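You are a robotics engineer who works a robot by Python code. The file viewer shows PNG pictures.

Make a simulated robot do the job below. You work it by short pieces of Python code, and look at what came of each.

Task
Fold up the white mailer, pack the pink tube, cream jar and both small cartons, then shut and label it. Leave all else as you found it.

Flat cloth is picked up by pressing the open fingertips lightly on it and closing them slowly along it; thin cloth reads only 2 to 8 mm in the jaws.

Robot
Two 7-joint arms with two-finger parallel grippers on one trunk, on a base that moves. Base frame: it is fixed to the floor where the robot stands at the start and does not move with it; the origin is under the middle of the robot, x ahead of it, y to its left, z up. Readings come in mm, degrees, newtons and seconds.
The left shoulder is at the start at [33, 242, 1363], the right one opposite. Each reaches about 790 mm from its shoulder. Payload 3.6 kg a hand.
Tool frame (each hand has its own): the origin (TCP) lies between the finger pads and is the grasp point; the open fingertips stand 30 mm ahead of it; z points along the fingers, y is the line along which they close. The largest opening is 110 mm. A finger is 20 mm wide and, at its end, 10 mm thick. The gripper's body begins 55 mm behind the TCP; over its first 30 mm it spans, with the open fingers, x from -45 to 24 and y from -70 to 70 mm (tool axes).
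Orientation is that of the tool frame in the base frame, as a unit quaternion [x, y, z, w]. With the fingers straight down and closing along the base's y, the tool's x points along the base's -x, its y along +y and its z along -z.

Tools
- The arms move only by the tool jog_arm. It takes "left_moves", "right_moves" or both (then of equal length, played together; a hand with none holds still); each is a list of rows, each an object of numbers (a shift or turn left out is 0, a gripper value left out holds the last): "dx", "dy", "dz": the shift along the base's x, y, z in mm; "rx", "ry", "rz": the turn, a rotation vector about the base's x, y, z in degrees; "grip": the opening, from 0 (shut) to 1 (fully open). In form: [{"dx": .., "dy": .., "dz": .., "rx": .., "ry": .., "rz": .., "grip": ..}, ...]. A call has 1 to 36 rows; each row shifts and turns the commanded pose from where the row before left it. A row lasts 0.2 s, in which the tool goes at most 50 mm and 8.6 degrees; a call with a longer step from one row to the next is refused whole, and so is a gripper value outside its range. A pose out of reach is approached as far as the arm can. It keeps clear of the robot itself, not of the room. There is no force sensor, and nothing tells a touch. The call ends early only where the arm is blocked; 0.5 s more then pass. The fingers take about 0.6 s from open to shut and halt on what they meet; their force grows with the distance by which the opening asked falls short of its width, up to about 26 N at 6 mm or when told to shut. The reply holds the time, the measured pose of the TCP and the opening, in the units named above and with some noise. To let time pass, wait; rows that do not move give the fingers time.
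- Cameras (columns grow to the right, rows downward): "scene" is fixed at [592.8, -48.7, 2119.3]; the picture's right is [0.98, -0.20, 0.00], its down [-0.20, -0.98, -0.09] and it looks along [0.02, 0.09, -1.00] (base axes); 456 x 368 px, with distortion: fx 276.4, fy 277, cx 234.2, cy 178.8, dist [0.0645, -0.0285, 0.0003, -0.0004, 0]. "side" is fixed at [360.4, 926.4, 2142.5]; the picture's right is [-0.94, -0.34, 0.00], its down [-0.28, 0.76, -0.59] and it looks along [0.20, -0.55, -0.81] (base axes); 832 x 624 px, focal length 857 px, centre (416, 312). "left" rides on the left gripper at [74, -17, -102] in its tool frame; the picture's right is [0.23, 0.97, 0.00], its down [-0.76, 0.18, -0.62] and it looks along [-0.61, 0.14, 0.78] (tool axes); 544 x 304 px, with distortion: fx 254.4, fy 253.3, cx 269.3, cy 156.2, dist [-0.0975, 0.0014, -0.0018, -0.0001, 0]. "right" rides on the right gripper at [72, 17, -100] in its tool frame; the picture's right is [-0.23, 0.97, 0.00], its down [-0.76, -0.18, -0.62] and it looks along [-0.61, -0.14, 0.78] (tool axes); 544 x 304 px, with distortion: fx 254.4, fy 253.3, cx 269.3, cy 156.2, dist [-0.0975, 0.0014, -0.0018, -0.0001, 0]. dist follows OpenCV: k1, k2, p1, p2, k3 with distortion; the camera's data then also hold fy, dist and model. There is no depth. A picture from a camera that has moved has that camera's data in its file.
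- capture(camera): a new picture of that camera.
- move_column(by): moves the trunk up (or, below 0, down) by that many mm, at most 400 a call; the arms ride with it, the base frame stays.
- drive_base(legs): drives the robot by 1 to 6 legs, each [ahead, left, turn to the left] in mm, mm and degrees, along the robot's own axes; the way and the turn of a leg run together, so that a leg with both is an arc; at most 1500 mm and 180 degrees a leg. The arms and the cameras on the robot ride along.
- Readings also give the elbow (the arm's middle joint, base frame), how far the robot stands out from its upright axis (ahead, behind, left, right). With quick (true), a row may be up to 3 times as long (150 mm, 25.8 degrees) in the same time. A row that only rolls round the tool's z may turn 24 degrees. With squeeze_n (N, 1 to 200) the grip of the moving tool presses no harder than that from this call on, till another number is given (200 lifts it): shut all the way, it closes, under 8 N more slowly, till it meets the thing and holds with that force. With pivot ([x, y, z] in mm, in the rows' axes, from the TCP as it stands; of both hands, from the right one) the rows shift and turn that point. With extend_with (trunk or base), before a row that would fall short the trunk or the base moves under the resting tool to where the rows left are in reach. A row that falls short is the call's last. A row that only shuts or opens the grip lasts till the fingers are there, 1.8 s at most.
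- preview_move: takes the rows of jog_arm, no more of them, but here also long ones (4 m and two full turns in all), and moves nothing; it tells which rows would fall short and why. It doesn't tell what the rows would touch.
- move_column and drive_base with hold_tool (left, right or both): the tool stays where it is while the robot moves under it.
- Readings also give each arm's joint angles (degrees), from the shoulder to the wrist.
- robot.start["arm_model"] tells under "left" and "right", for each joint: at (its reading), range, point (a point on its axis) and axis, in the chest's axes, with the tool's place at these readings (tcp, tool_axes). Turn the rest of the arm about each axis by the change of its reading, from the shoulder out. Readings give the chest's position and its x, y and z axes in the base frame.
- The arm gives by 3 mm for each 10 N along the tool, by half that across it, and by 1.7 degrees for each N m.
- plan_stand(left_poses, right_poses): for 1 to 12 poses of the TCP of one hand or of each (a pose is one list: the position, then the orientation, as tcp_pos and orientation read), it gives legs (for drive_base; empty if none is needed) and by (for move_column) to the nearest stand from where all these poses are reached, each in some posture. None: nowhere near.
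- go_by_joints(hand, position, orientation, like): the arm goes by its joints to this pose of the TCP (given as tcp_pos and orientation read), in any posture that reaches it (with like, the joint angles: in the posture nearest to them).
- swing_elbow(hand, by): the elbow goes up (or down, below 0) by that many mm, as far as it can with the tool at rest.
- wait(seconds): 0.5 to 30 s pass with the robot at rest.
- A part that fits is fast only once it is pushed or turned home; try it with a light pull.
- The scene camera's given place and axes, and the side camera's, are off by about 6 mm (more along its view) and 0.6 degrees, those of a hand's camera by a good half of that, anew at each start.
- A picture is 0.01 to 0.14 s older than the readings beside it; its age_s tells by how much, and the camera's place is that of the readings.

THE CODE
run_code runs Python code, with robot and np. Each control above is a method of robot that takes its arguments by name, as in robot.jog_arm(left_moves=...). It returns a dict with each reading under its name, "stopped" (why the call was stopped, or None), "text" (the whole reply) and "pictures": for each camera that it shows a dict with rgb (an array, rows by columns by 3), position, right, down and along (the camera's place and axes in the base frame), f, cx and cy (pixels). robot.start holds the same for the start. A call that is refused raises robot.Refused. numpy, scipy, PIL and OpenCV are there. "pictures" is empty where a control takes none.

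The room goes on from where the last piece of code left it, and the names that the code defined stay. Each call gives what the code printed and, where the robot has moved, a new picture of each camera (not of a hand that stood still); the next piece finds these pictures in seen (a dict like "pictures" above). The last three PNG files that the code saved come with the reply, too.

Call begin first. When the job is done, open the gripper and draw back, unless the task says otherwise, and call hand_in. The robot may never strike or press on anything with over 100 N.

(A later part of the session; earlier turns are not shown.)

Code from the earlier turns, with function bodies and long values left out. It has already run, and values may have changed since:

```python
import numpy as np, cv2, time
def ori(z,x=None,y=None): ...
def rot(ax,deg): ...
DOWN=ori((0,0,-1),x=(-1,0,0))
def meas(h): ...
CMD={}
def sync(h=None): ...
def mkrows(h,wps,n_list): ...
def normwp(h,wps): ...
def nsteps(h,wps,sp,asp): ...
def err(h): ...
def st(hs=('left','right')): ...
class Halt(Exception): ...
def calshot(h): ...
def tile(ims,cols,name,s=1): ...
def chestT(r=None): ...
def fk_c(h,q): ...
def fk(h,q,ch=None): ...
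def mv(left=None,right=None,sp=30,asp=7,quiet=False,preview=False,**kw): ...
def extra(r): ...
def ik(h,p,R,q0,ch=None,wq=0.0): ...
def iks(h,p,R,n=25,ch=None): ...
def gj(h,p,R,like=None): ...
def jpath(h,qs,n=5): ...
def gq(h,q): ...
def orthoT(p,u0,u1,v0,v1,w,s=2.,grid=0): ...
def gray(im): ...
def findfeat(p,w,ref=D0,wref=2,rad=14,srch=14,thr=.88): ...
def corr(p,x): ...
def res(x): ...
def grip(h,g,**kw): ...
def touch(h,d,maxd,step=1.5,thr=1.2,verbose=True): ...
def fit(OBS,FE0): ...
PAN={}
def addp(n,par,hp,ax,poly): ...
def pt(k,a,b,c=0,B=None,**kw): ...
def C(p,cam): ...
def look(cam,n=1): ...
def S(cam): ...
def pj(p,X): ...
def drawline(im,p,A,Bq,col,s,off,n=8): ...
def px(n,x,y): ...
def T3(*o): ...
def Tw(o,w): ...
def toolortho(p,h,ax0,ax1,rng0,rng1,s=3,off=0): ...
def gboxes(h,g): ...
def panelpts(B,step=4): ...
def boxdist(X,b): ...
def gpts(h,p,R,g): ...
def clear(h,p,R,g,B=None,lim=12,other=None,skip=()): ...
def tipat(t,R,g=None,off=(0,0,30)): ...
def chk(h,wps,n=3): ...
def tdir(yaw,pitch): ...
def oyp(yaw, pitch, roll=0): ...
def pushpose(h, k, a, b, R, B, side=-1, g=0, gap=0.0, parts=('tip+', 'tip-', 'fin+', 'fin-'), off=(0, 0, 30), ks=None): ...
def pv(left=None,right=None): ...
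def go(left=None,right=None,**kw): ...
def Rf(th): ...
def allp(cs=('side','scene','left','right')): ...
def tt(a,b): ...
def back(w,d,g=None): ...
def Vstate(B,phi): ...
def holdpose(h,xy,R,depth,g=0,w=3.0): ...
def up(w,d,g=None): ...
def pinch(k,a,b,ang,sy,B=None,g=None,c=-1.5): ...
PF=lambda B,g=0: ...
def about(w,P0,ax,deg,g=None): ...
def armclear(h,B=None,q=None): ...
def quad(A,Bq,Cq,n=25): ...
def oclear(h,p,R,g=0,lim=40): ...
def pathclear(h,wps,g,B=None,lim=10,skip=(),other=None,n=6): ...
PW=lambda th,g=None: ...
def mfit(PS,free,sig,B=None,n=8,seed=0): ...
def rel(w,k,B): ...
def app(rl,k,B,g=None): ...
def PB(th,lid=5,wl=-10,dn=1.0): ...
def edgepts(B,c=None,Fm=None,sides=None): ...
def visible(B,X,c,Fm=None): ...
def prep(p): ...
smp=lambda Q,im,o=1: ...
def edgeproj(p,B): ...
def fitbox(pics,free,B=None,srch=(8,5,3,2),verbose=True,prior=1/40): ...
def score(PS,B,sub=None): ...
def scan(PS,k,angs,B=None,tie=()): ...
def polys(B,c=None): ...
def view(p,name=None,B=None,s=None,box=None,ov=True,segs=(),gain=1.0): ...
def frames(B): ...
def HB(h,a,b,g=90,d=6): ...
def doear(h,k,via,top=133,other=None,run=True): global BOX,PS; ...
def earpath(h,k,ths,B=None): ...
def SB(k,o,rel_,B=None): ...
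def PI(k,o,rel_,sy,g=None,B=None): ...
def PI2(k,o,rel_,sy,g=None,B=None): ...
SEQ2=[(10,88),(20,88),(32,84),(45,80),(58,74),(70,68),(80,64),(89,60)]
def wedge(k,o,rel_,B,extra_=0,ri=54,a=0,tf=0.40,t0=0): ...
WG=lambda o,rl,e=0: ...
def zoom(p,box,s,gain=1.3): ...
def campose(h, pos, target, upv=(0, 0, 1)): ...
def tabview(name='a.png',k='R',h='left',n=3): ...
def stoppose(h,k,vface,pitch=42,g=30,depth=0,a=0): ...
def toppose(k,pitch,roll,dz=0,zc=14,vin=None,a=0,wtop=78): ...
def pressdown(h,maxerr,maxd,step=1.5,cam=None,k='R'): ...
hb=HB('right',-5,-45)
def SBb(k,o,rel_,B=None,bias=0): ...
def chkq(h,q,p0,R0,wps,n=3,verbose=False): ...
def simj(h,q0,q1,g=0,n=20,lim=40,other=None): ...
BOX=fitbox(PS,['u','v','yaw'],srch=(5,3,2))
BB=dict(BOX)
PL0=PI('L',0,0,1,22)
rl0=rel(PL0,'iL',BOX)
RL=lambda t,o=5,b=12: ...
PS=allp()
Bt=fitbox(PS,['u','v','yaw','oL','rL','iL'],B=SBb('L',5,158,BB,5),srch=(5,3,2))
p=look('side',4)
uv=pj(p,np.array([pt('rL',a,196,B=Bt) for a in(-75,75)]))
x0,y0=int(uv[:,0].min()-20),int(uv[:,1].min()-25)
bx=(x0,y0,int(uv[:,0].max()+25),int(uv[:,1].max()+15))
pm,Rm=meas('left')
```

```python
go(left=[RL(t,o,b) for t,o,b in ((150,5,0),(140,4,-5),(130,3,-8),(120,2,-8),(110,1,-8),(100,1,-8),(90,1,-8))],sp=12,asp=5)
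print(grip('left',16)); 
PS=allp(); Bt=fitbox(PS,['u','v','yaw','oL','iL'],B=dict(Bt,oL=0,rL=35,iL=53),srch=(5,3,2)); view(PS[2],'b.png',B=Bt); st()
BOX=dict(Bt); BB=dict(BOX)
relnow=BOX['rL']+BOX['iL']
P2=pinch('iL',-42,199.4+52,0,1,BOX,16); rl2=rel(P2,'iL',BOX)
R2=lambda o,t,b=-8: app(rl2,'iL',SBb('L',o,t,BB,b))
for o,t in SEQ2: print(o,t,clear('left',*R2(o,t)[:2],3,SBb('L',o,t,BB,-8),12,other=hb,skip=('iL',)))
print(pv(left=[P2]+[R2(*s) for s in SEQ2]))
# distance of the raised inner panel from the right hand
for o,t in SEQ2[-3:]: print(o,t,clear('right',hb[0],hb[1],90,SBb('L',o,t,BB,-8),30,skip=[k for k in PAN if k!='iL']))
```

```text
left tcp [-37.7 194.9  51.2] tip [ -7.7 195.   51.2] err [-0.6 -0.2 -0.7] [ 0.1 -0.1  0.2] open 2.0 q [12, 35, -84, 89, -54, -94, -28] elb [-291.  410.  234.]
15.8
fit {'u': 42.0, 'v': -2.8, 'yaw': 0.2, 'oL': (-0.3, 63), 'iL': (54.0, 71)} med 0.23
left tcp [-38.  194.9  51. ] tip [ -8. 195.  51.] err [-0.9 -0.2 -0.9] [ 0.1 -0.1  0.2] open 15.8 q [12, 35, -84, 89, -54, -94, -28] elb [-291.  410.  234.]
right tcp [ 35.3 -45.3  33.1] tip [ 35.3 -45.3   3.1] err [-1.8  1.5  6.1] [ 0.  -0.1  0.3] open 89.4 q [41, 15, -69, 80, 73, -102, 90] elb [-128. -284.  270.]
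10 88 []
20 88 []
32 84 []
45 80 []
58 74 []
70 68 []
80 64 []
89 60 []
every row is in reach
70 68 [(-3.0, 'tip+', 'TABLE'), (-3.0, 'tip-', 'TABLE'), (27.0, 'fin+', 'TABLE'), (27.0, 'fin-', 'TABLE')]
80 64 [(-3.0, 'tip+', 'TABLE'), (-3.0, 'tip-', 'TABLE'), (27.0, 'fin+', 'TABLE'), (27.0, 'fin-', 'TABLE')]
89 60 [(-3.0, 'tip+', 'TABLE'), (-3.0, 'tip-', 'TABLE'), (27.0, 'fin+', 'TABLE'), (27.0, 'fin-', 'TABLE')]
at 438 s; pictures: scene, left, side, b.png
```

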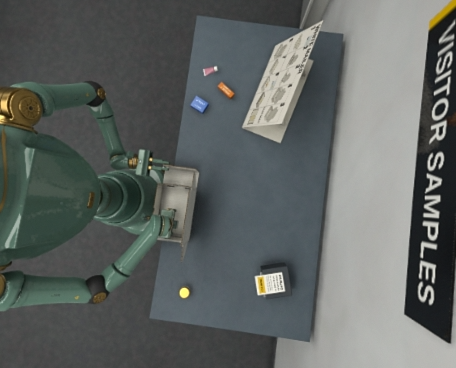

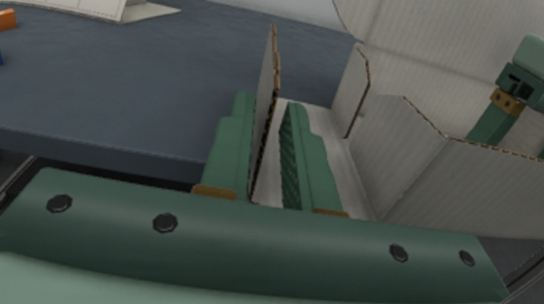

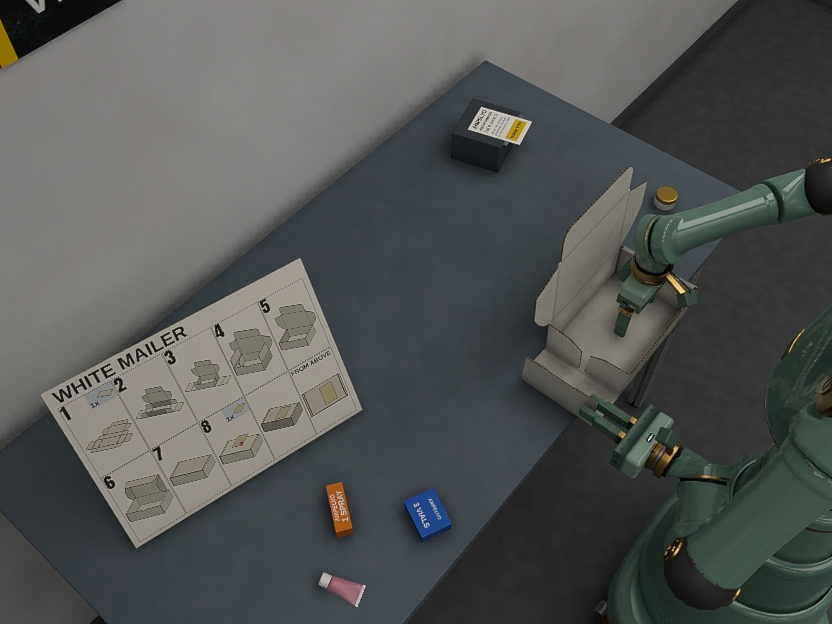

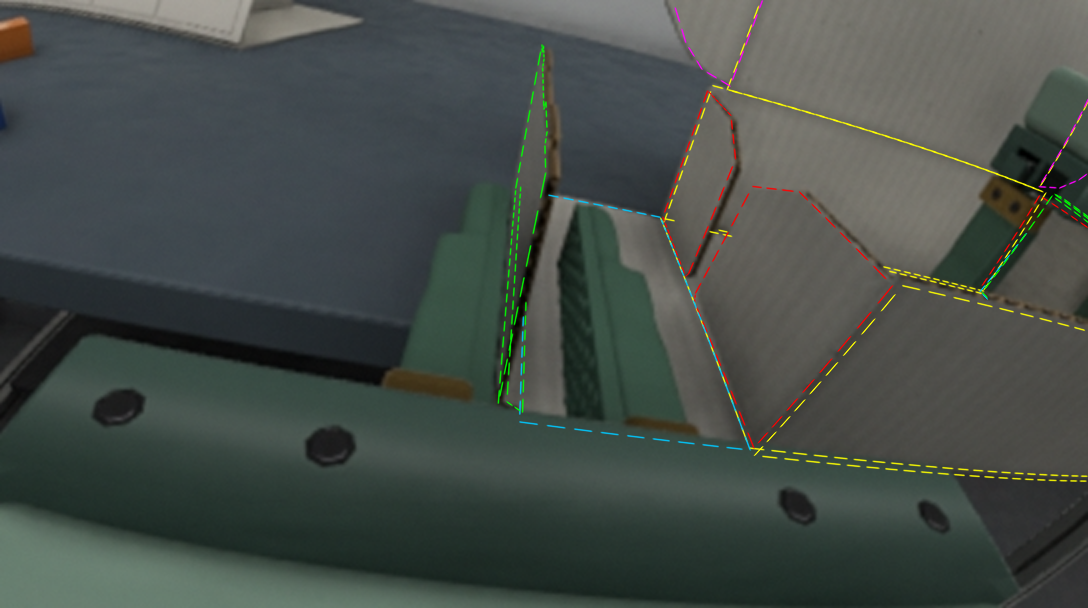

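```python
go(left=[P2],sp=8); print(grip('left',0))
go(left=[R2(*s) for s in SEQ2],sp=12,asp=5)
PS=allp(); Bt=fitbox(PS,['u','v','yaw','oL','iL','F','B'],B=dict(SBb('L',89,60,BB,-8),eFL=90,eBL=90),srch=(5,3,2)); view(PS[0],'a.png',B=Bt); view(PS[3],'b.png',B=Bt); st()
```

```text
left tcp [-32.  194.8  56.2] tip [ -2.  195.   56.2] err [-1.2 -1.6 -0.6] [0.2 0.  0.2] open 15.8 q [12, 35, -84, 90, -54, -93, -27] elb [-286.  413.  237.]
2.4
left tcp [-30.9  68.7 108.3] tip [ -0.9  69.  108.2] err [-0.6 -0.6 -0.9] [-0.2  0.1  0.3] open 2.3 q [21, 20, -93, 94, -39, -106, -99] elb [-241.  334.  218.]
fit {'u': 41.9, 'v': -1.7, 'yaw': 0.2, 'oL': (88.8, 42), 'iL': (39.1, 91), 'F': (88.0, 62), 'B': (84.3, 43)} med 0.21
left tcp [-30.9  68.7 108.3] tip [ -0.9  69.  108.2] err [-0.6 -0.6 -0.9] [-0.2  0.1  0.3] open 2.3 q [21, 20, -93, 94, -39, -106, -99] elb [-241.  334.  218.]
right tcp [ 35.4 -45.3  33.1] tip [ 35.4 -45.2   3.1] err [-1.7  1.6  6.1] [ 0.1 -0.1  0.2] open 89.4 q [41, 15, -69, 80, 73, -102, 91] elb [-128. -284.  270.]
at 443 s; pictures: scene, left, side, a.png, b.png
```

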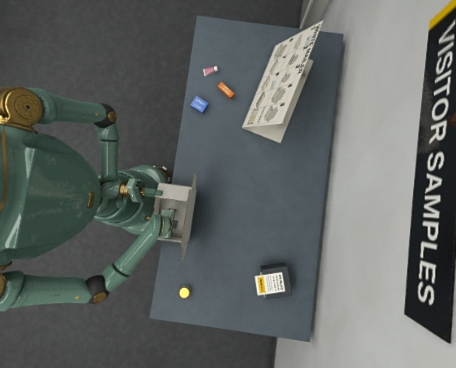

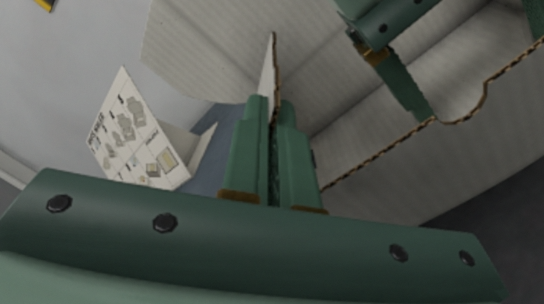

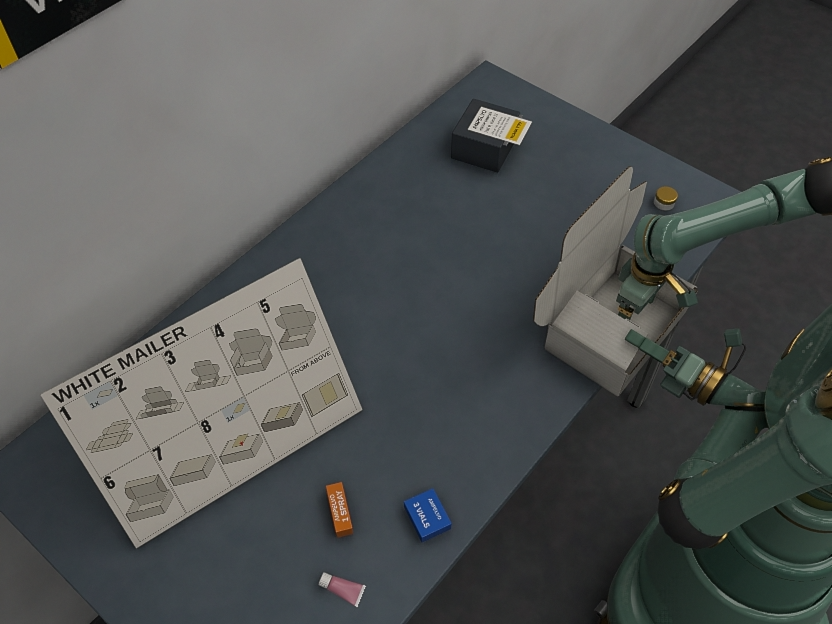

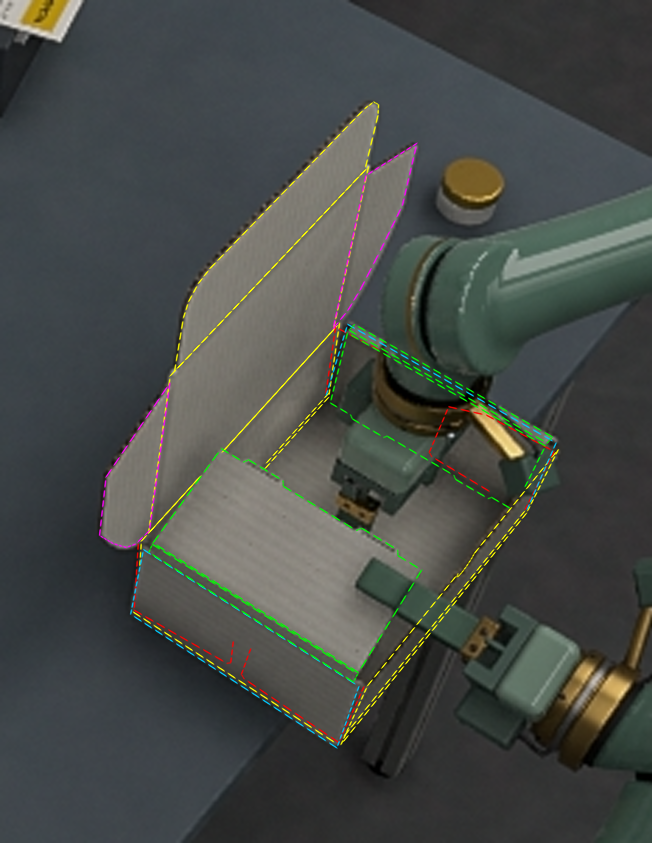

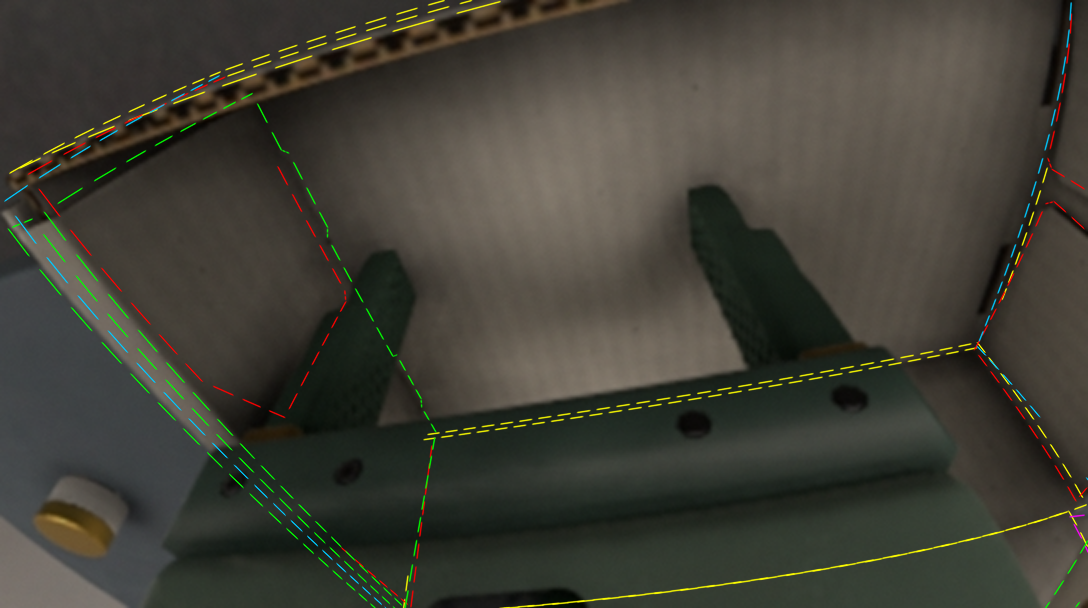

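```python
go(left=[R2(80,64),R2(70,70),R2(62,75),R2(54,82)],sp=12,asp=5)
print(grip('left',20))
w=(CMD['left'][0],CMD['left'][1],20)
go(left=[back(w,60)],sp=15)
PS=allp(); BOX=fitbox(PS,['u','v','yaw','oL','iL','F','B','eFL','eBL'],B=dict(SBb('L',52,86,BB,-8),eFL=87,eBL=87,v=-1.8),srch=(5,3,2)); view(PS[0],'a.png'); view(PS[2],'b.png')
BB=dict(BOX)
WGL=lambda o,rl,e=0: wedge('L',o,rl,BB,e)
w0=WGL(BOX['oL'],BOX['rL']+BOX['iL'],14); print(w0[0],w0[1].apply([0,0,1]),w0[2])
U=[tipat((-60,200,150),oyp(0,10,150)),tipat((-40,230,170),oyp(10,15,75)),tipat((0,240,180),oyp(15,35,0)),tipat((30,230,170),DOWN),back(w0,75,100),back(w0,0,100)]
print(pathclear('left',U,20,lim=15,other=hb)); chk('left',U); print(pv(left=U))
```

```text
left tcp [-30.8 120.1 105.3] tip [ -0.8 120.3 105.3] err [-0.3 -1.8  0.6] [ 0.4 -0.   0.2] open 2.4 q [19, 29, -91, 98, -43, -102, -85] elb [-255.  379.  228.]
20.2
left tcp [-90.1 121.2 103.9] tip [-60.1 121.3 103.9] err [ 0.4 -0.4 -0.8] [-0.2 -0.1  0.1] open 20.2 q [13, 30, -93, 102, -46, -109, -82] elb [-289.  382.  221.]
fit {'u': 42.2, 'v': -2.7, 'yaw': 0.2, 'oL': (52.3, 49), 'iL': (48.6, 119), 'F': (88.3, 80), 'B': (84.3, 66), 'eFL': (83.9, 9), 'eBL': (86.1, 33)} med 0.2
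[ 41.6 161.   76.1] [ 0.  -1.  -0.2] 89.9493096537435
[(7.4, 'tip-', 'iL'), (10.7, 'tip+', 'TABLE'), (10.9, 'tip+', 'oL'), (14.5, 'fin+', 'TABLE')]
[-90. 200. 155.] e 0.0 [3, 49, -79, 126, -44, -93, -22] marg 18 elb [-330.  471.  275.]
[-69. 225. 178.] e 0.0 [-10, 43, -56, 132, -37, -90, 38] marg 12 elb [-376.  451.  261.]
[-24. 234. 197.] e 0.0 [-15, 18, -26, 140, -4, -90, 71] marg 4 elb [-404.  339.  208.]
[ 30. 230. 200.] e 0.27 [24, -22, 17, 113, 37, -163, 46] marg 1 elb [-203.  148.  241.]
[ 41. 234.  94.] e 0.0 [25, 0, 37, 60, 127, -162, 52] marg 2 elb [-196.  275.  223.]
[ 42. 161.  76.] e 0.0 [28, -14, 49, 62, 105, -160, 42] marg 4 elb [-186.  205.  233.]
every row is in reach
at 446 s; pictures: scene, left, side, a.png, b.png
```

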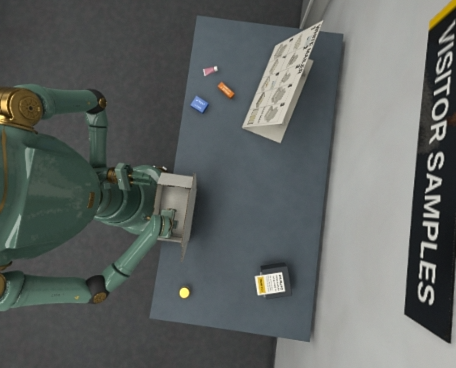

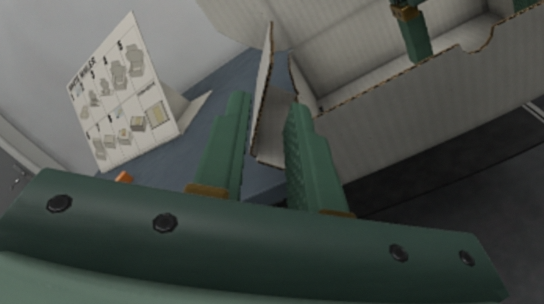

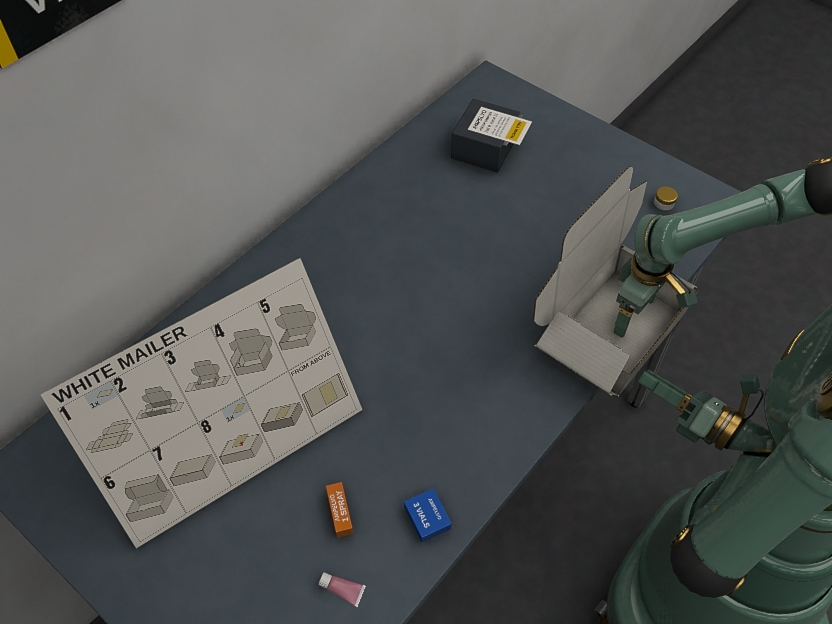

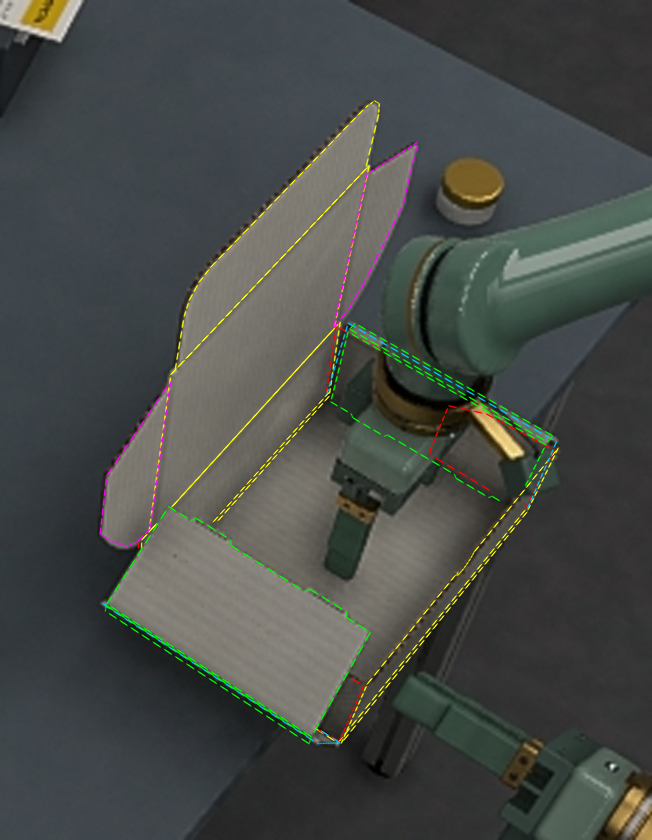

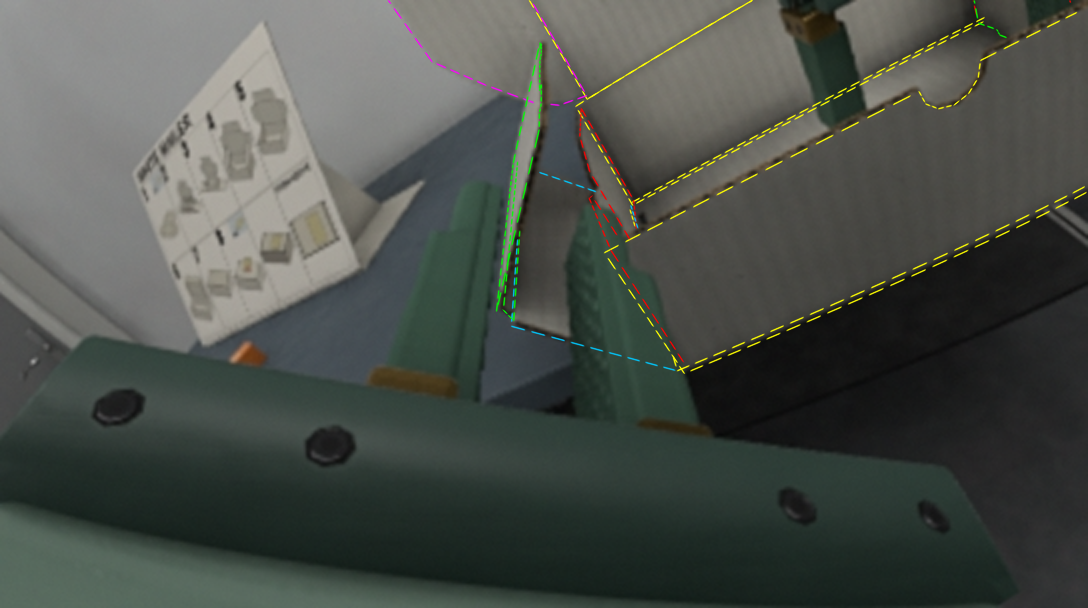

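```python
U=[tipat((-60,215,140),oyp(0,10,150)),tipat((30,290,130),oyp(10,15,75)),tipat((100,320,120),oyp(10,35,0)),tipat((90,310,100),oyp(0,60,0)),tipat((60,290,100),DOWN,100),tipat((42,250,100),rot('u',-45)*DOWN),back(w0,95,100)]
print(pathclear('left',U,20,lim=15,other=hb)); chk('left',U+[back(w0,0,100)]); print(pv(left=U))
```

```text
[]
[-90. 215. 145.] e 0.0 [3, 51, -79, 124, -45, -92, -19] marg 20 elb [-331.  479.  283.]
[  1. 285. 138.] e 0.0 [-1, 50, -54, 120, -33, -78, 46] marg 24 elb [-334.  478.  282.]
[ 76. 316. 137.] e 0.0 [0, 40, -27, 116, 8, -68, 76] marg 28 elb [-321.  445.  253.]
[ 75. 310. 126.] e 0.0 [15, 44, -30, 112, 51, -86, 63] marg 32 elb [-265.  464.  280.]
[ 60. 290. 130.] e 0.0 [32, 38, -37, 98, 91, -124, 77] marg 40 elb [-190.  433.  291.]
[ 42. 271. 121.] e 0.0 [18, 37, -16, 87, 115, -102, 41] marg 49 elb [-245.  438.  265.]
[ 41. 253.  99.] e 0.0 [20, 27, -11, 58, 142, -112, 20] marg 22 elb [-227.  395.  244.]
[ 42. 161.  76.] e 0.0 [18, 18, -13, 62, 130, -101, 17] marg 34 elb [-230.  346.  222.]
every row is in reach
at 446 s; pictures: scene, side
```

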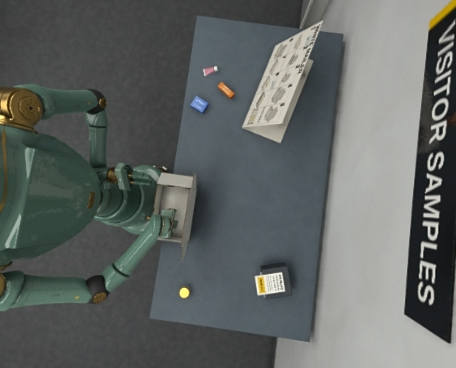

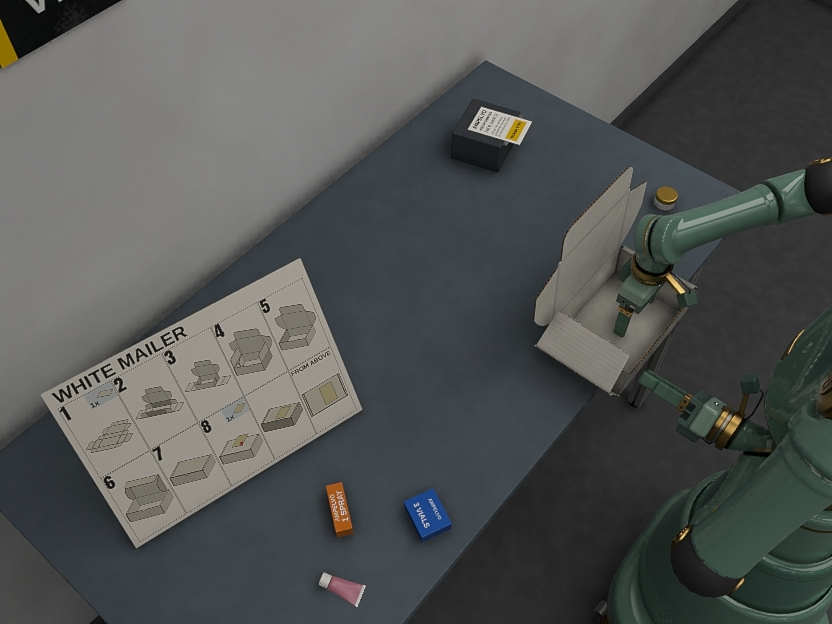

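```python
go(left=U)
WS=[(52.3,84),(62,84),(72,85),(81,86),(89.5,88),(89.5,100),(89.5,112),(89.5,124),(89.5,136),(89.5,148),(89.5,158),(89.5,166),(89.5,173),(89.5,180)]
for o,t in WS:
    w=WGL(o,t); print(o,t,w[0].round(1),round(w[2],1),clear('left',*w,SB('L',o,t,BB),6,other=hb,skip=('iL','oL')))
print(pv(left=[WGL(*s) for s in WS]))
PS=allp(); view(PS[0],'a.png'); view(PS[2],'b.png')
```

```text
left tcp [ 41.7 252.9 100.3] tip [ 41.8 223.7  93.3] err [ 0.3 -0.4  1.6] [-0.2 -0.4 -0.1] open 99.8 q [19, 27, -11, 59, 142, -112, 20] elb [-228.  393.  245.]
52.3 84 [ 41.6 160.8  76. ] 75.9 []
62 84 [ 41.7 147.6  82.6] 75.9 []
72 85 [ 41.7 132.6  86.5] 75.7 []
81 86 [ 41.8 118.7  87.7] 75.4 [(2.5, 'tip+', 'eFL'), (5.3, 'tip+', 'eBL')]
89.5 88 [ 41.8 105.5  86.1] 74.9 [(-2.3, 'tip+', 'eFL'), (0.2, 'tip+', 'eBL')]
89.5 100 [ 41.8 103.4  79.4] 70.7 [(-2.4, 'tip+', 'eFL'), (-0.2, 'tip+', 'eBL')]
89.5 112 [ 41.8 102.3  73.1] 64.8 [(-2.0, 'tip+', 'eFL'), (0.1, 'tip+', 'eBL')]
89.5 124 [ 41.8 102.3  67.4] 57.3 [(-2.5, 'tip+', 'eFL'), (-0.3, 'tip+', 'eBL')]
89.5 136 [ 41.8 103.3  62.3] 48.5 [(-2.7, 'tip+', 'eFL'), (-0.4, 'tip+', 'eBL'), (6.0, 'fin+', 'eFL')]
89.5 148 [ 41.8 105.1  58.2] 38.7 [(-2.6, 'tip+', 'eFL'), (-0.4, 'tip+', 'eBL'), (3.5, 'fin+', 'eFL')]
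89.5 158 [ 41.8 107.1  55.5] 30.0 [(-2.9, 'tip+', 'eFL'), (-0.3, 'tip+', 'eBL'), (1.5, 'fin+', 'eFL'), (4.3, 'fin+', 'eBL')]
89.5 166 [ 41.8 108.9  53.9] 22.7 [(-3.1, 'tip+', 'eFL'), (-0.5, 'tip+', 'eBL'), (-0.1, 'fin+', 'eFL'), (2.6, 'fin+', 'eBL')]
89.5 173 [ 41.8 110.6  52.9] 16.2 [(-3.2, 'tip+', 'eFL'), (-1.5, 'fin+', 'eFL'), (-0.6, 'tip+', 'eBL'), (1.1, 'fin+', 'eBL'), (4.1, 'fin+', 'rL'), (5.5, 'fin-', 'rL')]
89.5 180 [ 41.8 112.4  52.3] 9.6 [(-3.4, 'tip+', 'eFL'), (-3.1, 'fin+', 'eFL'), (-0.6, 'tip+', 'eBL'), (-0.3, 'fin+', 'eBL'), (1.5, 'fin+', 'rL'), (1.5, 'fin-', 'rL')]
every row is in reach
at 459 s; pictures: scene, left, side, a.png, b.png
```

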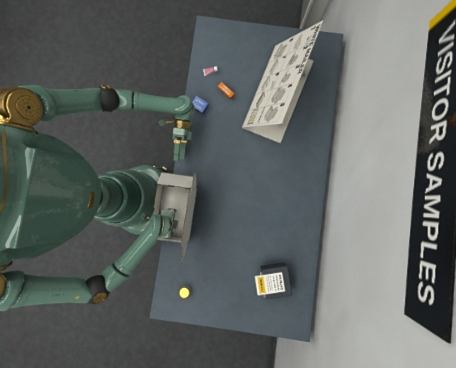

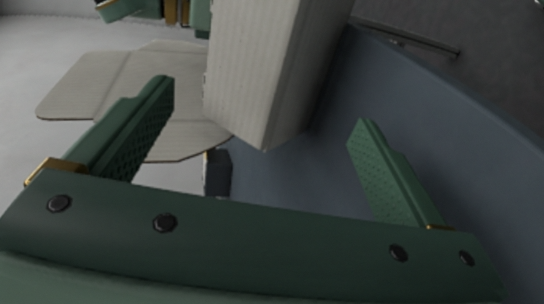

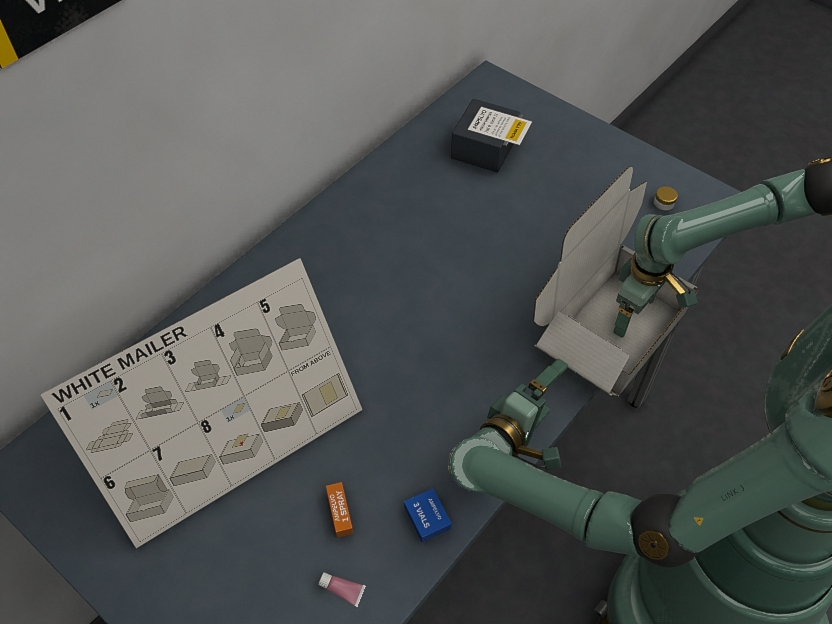

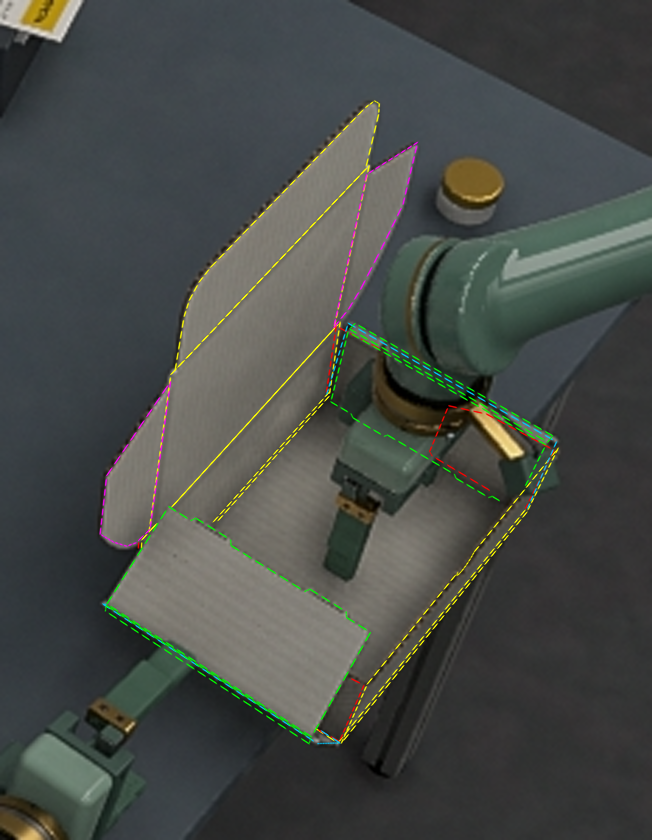

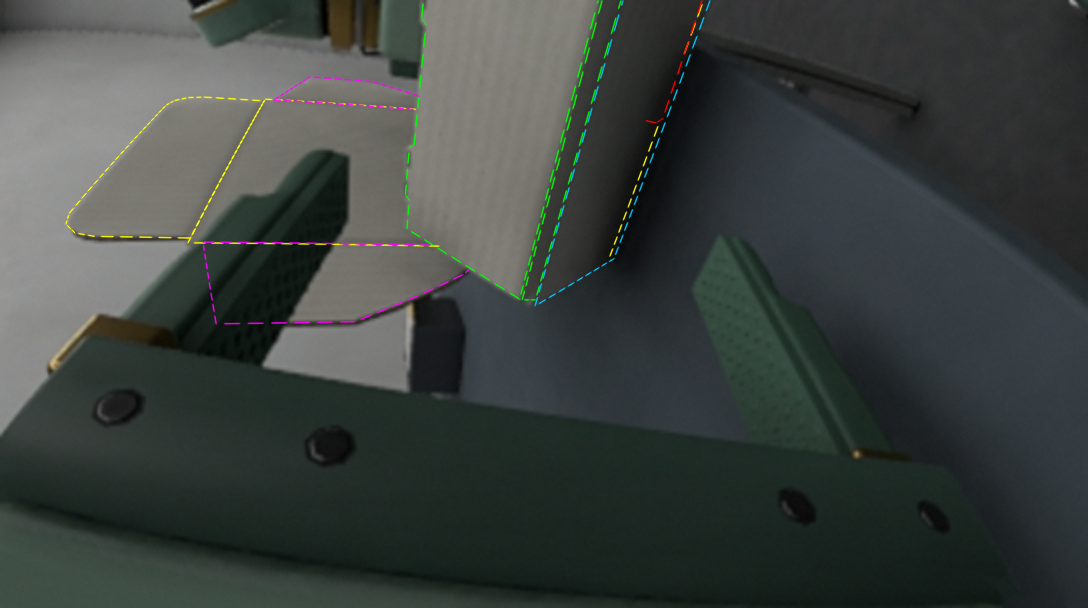

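```python
go(left=[back(WGL(52.3,84,20),20),WGL(52.3,84,12)],sp=15)
go(left=[WGL(62,84,6),WGL(72,85,4),WGL(81,86,2)]+[WGL(*s) for s in WS[4:9]],sp=8,asp=3)
PS=allp(); Bt=fitbox(PS,['u','v','yaw','oL','iL','F','B'],B=dict(SB('L',89.5,136,BB),eFL=90,eBL=90),srch=(5,3,2)); view(PS[0],'a.png',B=Bt); view(PS[3],'b.png',B=Bt); view(PS[2],'c.png',B=Bt); st()
```

```text
left tcp [ 42.1 159.   76.5] tip [ 42.2 129.8  69.5] err [ 0.5 -1.8  0.5] [-0.3 -0.3 -0.1] open 87.5 q [18, 18, -14, 62, 130, -101, 17] elb [-231.  346.  223.]
left tcp [ 42.4 102.4  63.9] tip [42.3 93.  35.4] err [ 0.6 -0.9  1.6] [-0.   0.2 -0. ] open 48.9 q [26, 17, -40, 89, 75, -104, 71] elb [-195.  326.  234.]
fit {'u': 42.6, 'v': -5.8, 'yaw': 0.1, 'oL': (84.8, 21), 'iL': (69.1, 43), 'F': (87.8, 53), 'B': (84.3, 32)} med 0.23
left tcp [ 42.4 102.4  63.9] tip [42.3 93.  35.4] err [ 0.6 -0.9  1.6] [-0.   0.2 -0. ] open 48.9 q [26, 17, -40, 89, 75, -104, 71] elb [-195.  326.  234.]
right tcp [ 35.3 -45.4  33.1] tip [ 35.3 -45.3   3.1] err [-1.7  1.4  6.1] [ 0.1 -0.1  0.2] open 88.9 q [41, 15, -69, 80, 73, -102, 91] elb [-129. -277.  270.]
at 466 s; pictures: scene, left, side, a.png, b.png, c.png
```

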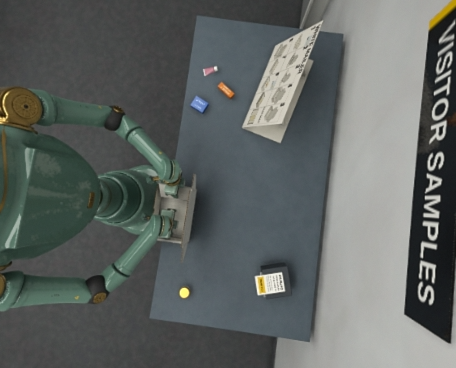

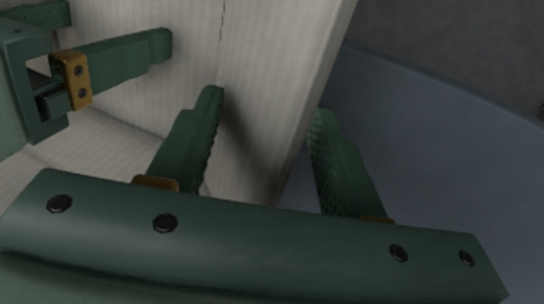

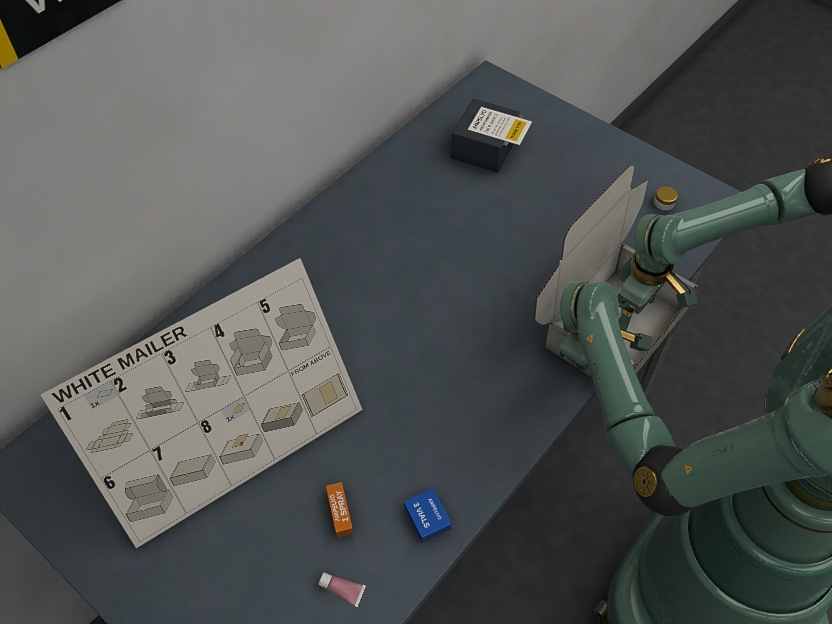

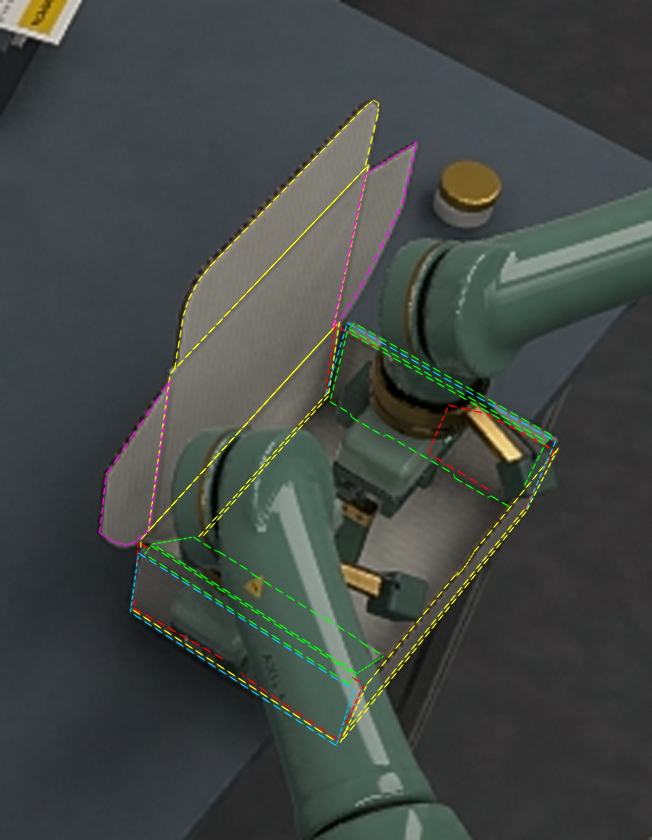

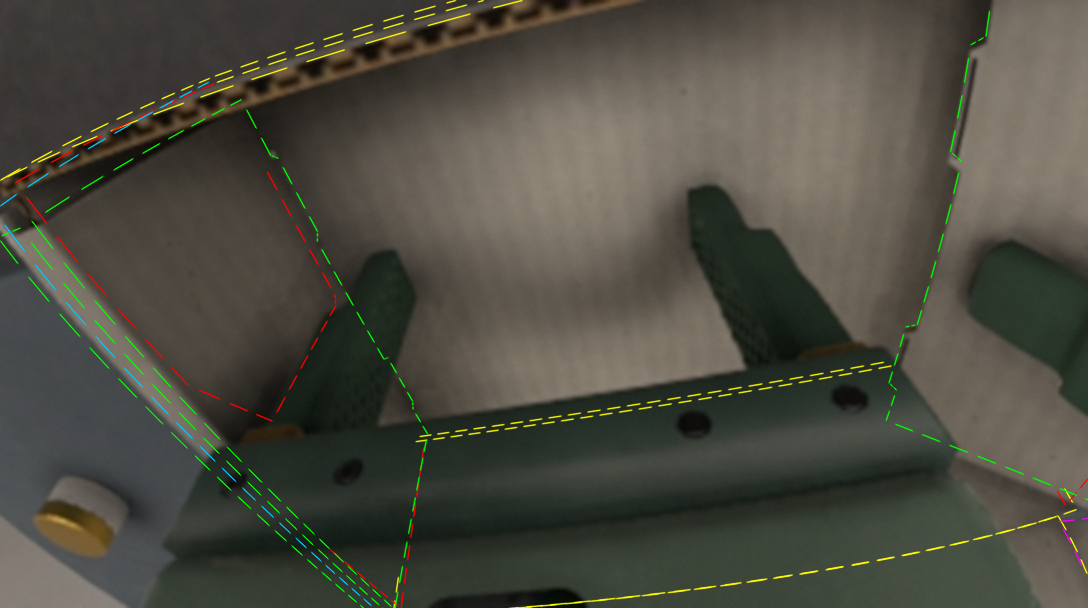

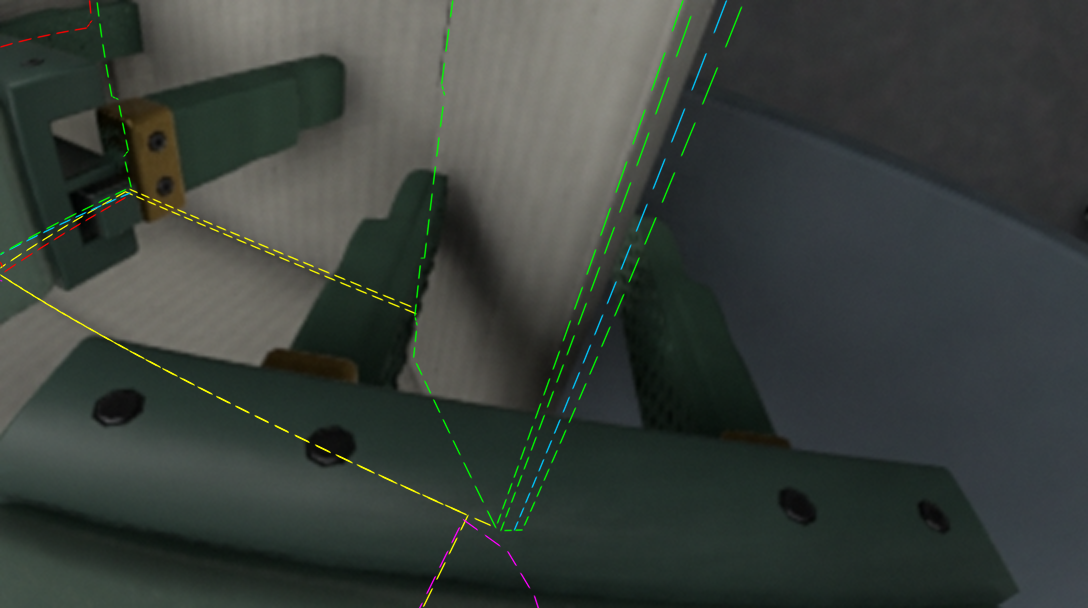

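```python
go(left=[WGL(*s) for s in WS[9:]],sp=6,asp=3); print(grip('left',0))
PS=allp(); Bt=fitbox(PS,['u','v','yaw','F','B'],B=dict(SB('L',90,180,Bt),eFL=90,eBL=90),srch=(5,3,2)); view(PS[3],'b.png',B=Bt,ov=False,gain=1.3); view(PS[2],'c.png',B=Bt); BOX=dict(Bt); tabview('a.png','L','right'); st()
```

```text
left tcp [ 42.2 109.   55.6] tip [ 42.2 108.6  25.6] err [ 0.4 -3.5  3.3] [-0.2  0.1  0. ] open 10.4 q [30, 13, -48, 86, 69, -118, 84] elb [-173.  304.  238.]
8.4
fit {'u': 42.9, 'v': -6.1, 'yaw': 0.1, 'F': (87.9, 41), 'B': (84.4, 37)} med 0.25
left tcp [ 42.1 109.5  55.4] tip [ 42.1 109.5  25.4] err [ 0.3 -2.9  3.1] [ 0.5  0.1 -0.1] open 8.4 q [30, 12, -48, 85, 69, -118, 84] elb [-173.  302.  239.]
right tcp [ 35.3 -45.1  33.1] tip [ 35.3 -45.    3.1] err [-1.7  1.8  6.1] [ 0.1 -0.1  0.2] open 88.9 q [41, 15, -69, 80, 73, -102, 91] elb [-129. -277.  270.]
at 468 s; pictures: scene, left, side, b.png, c.png, a.png
```

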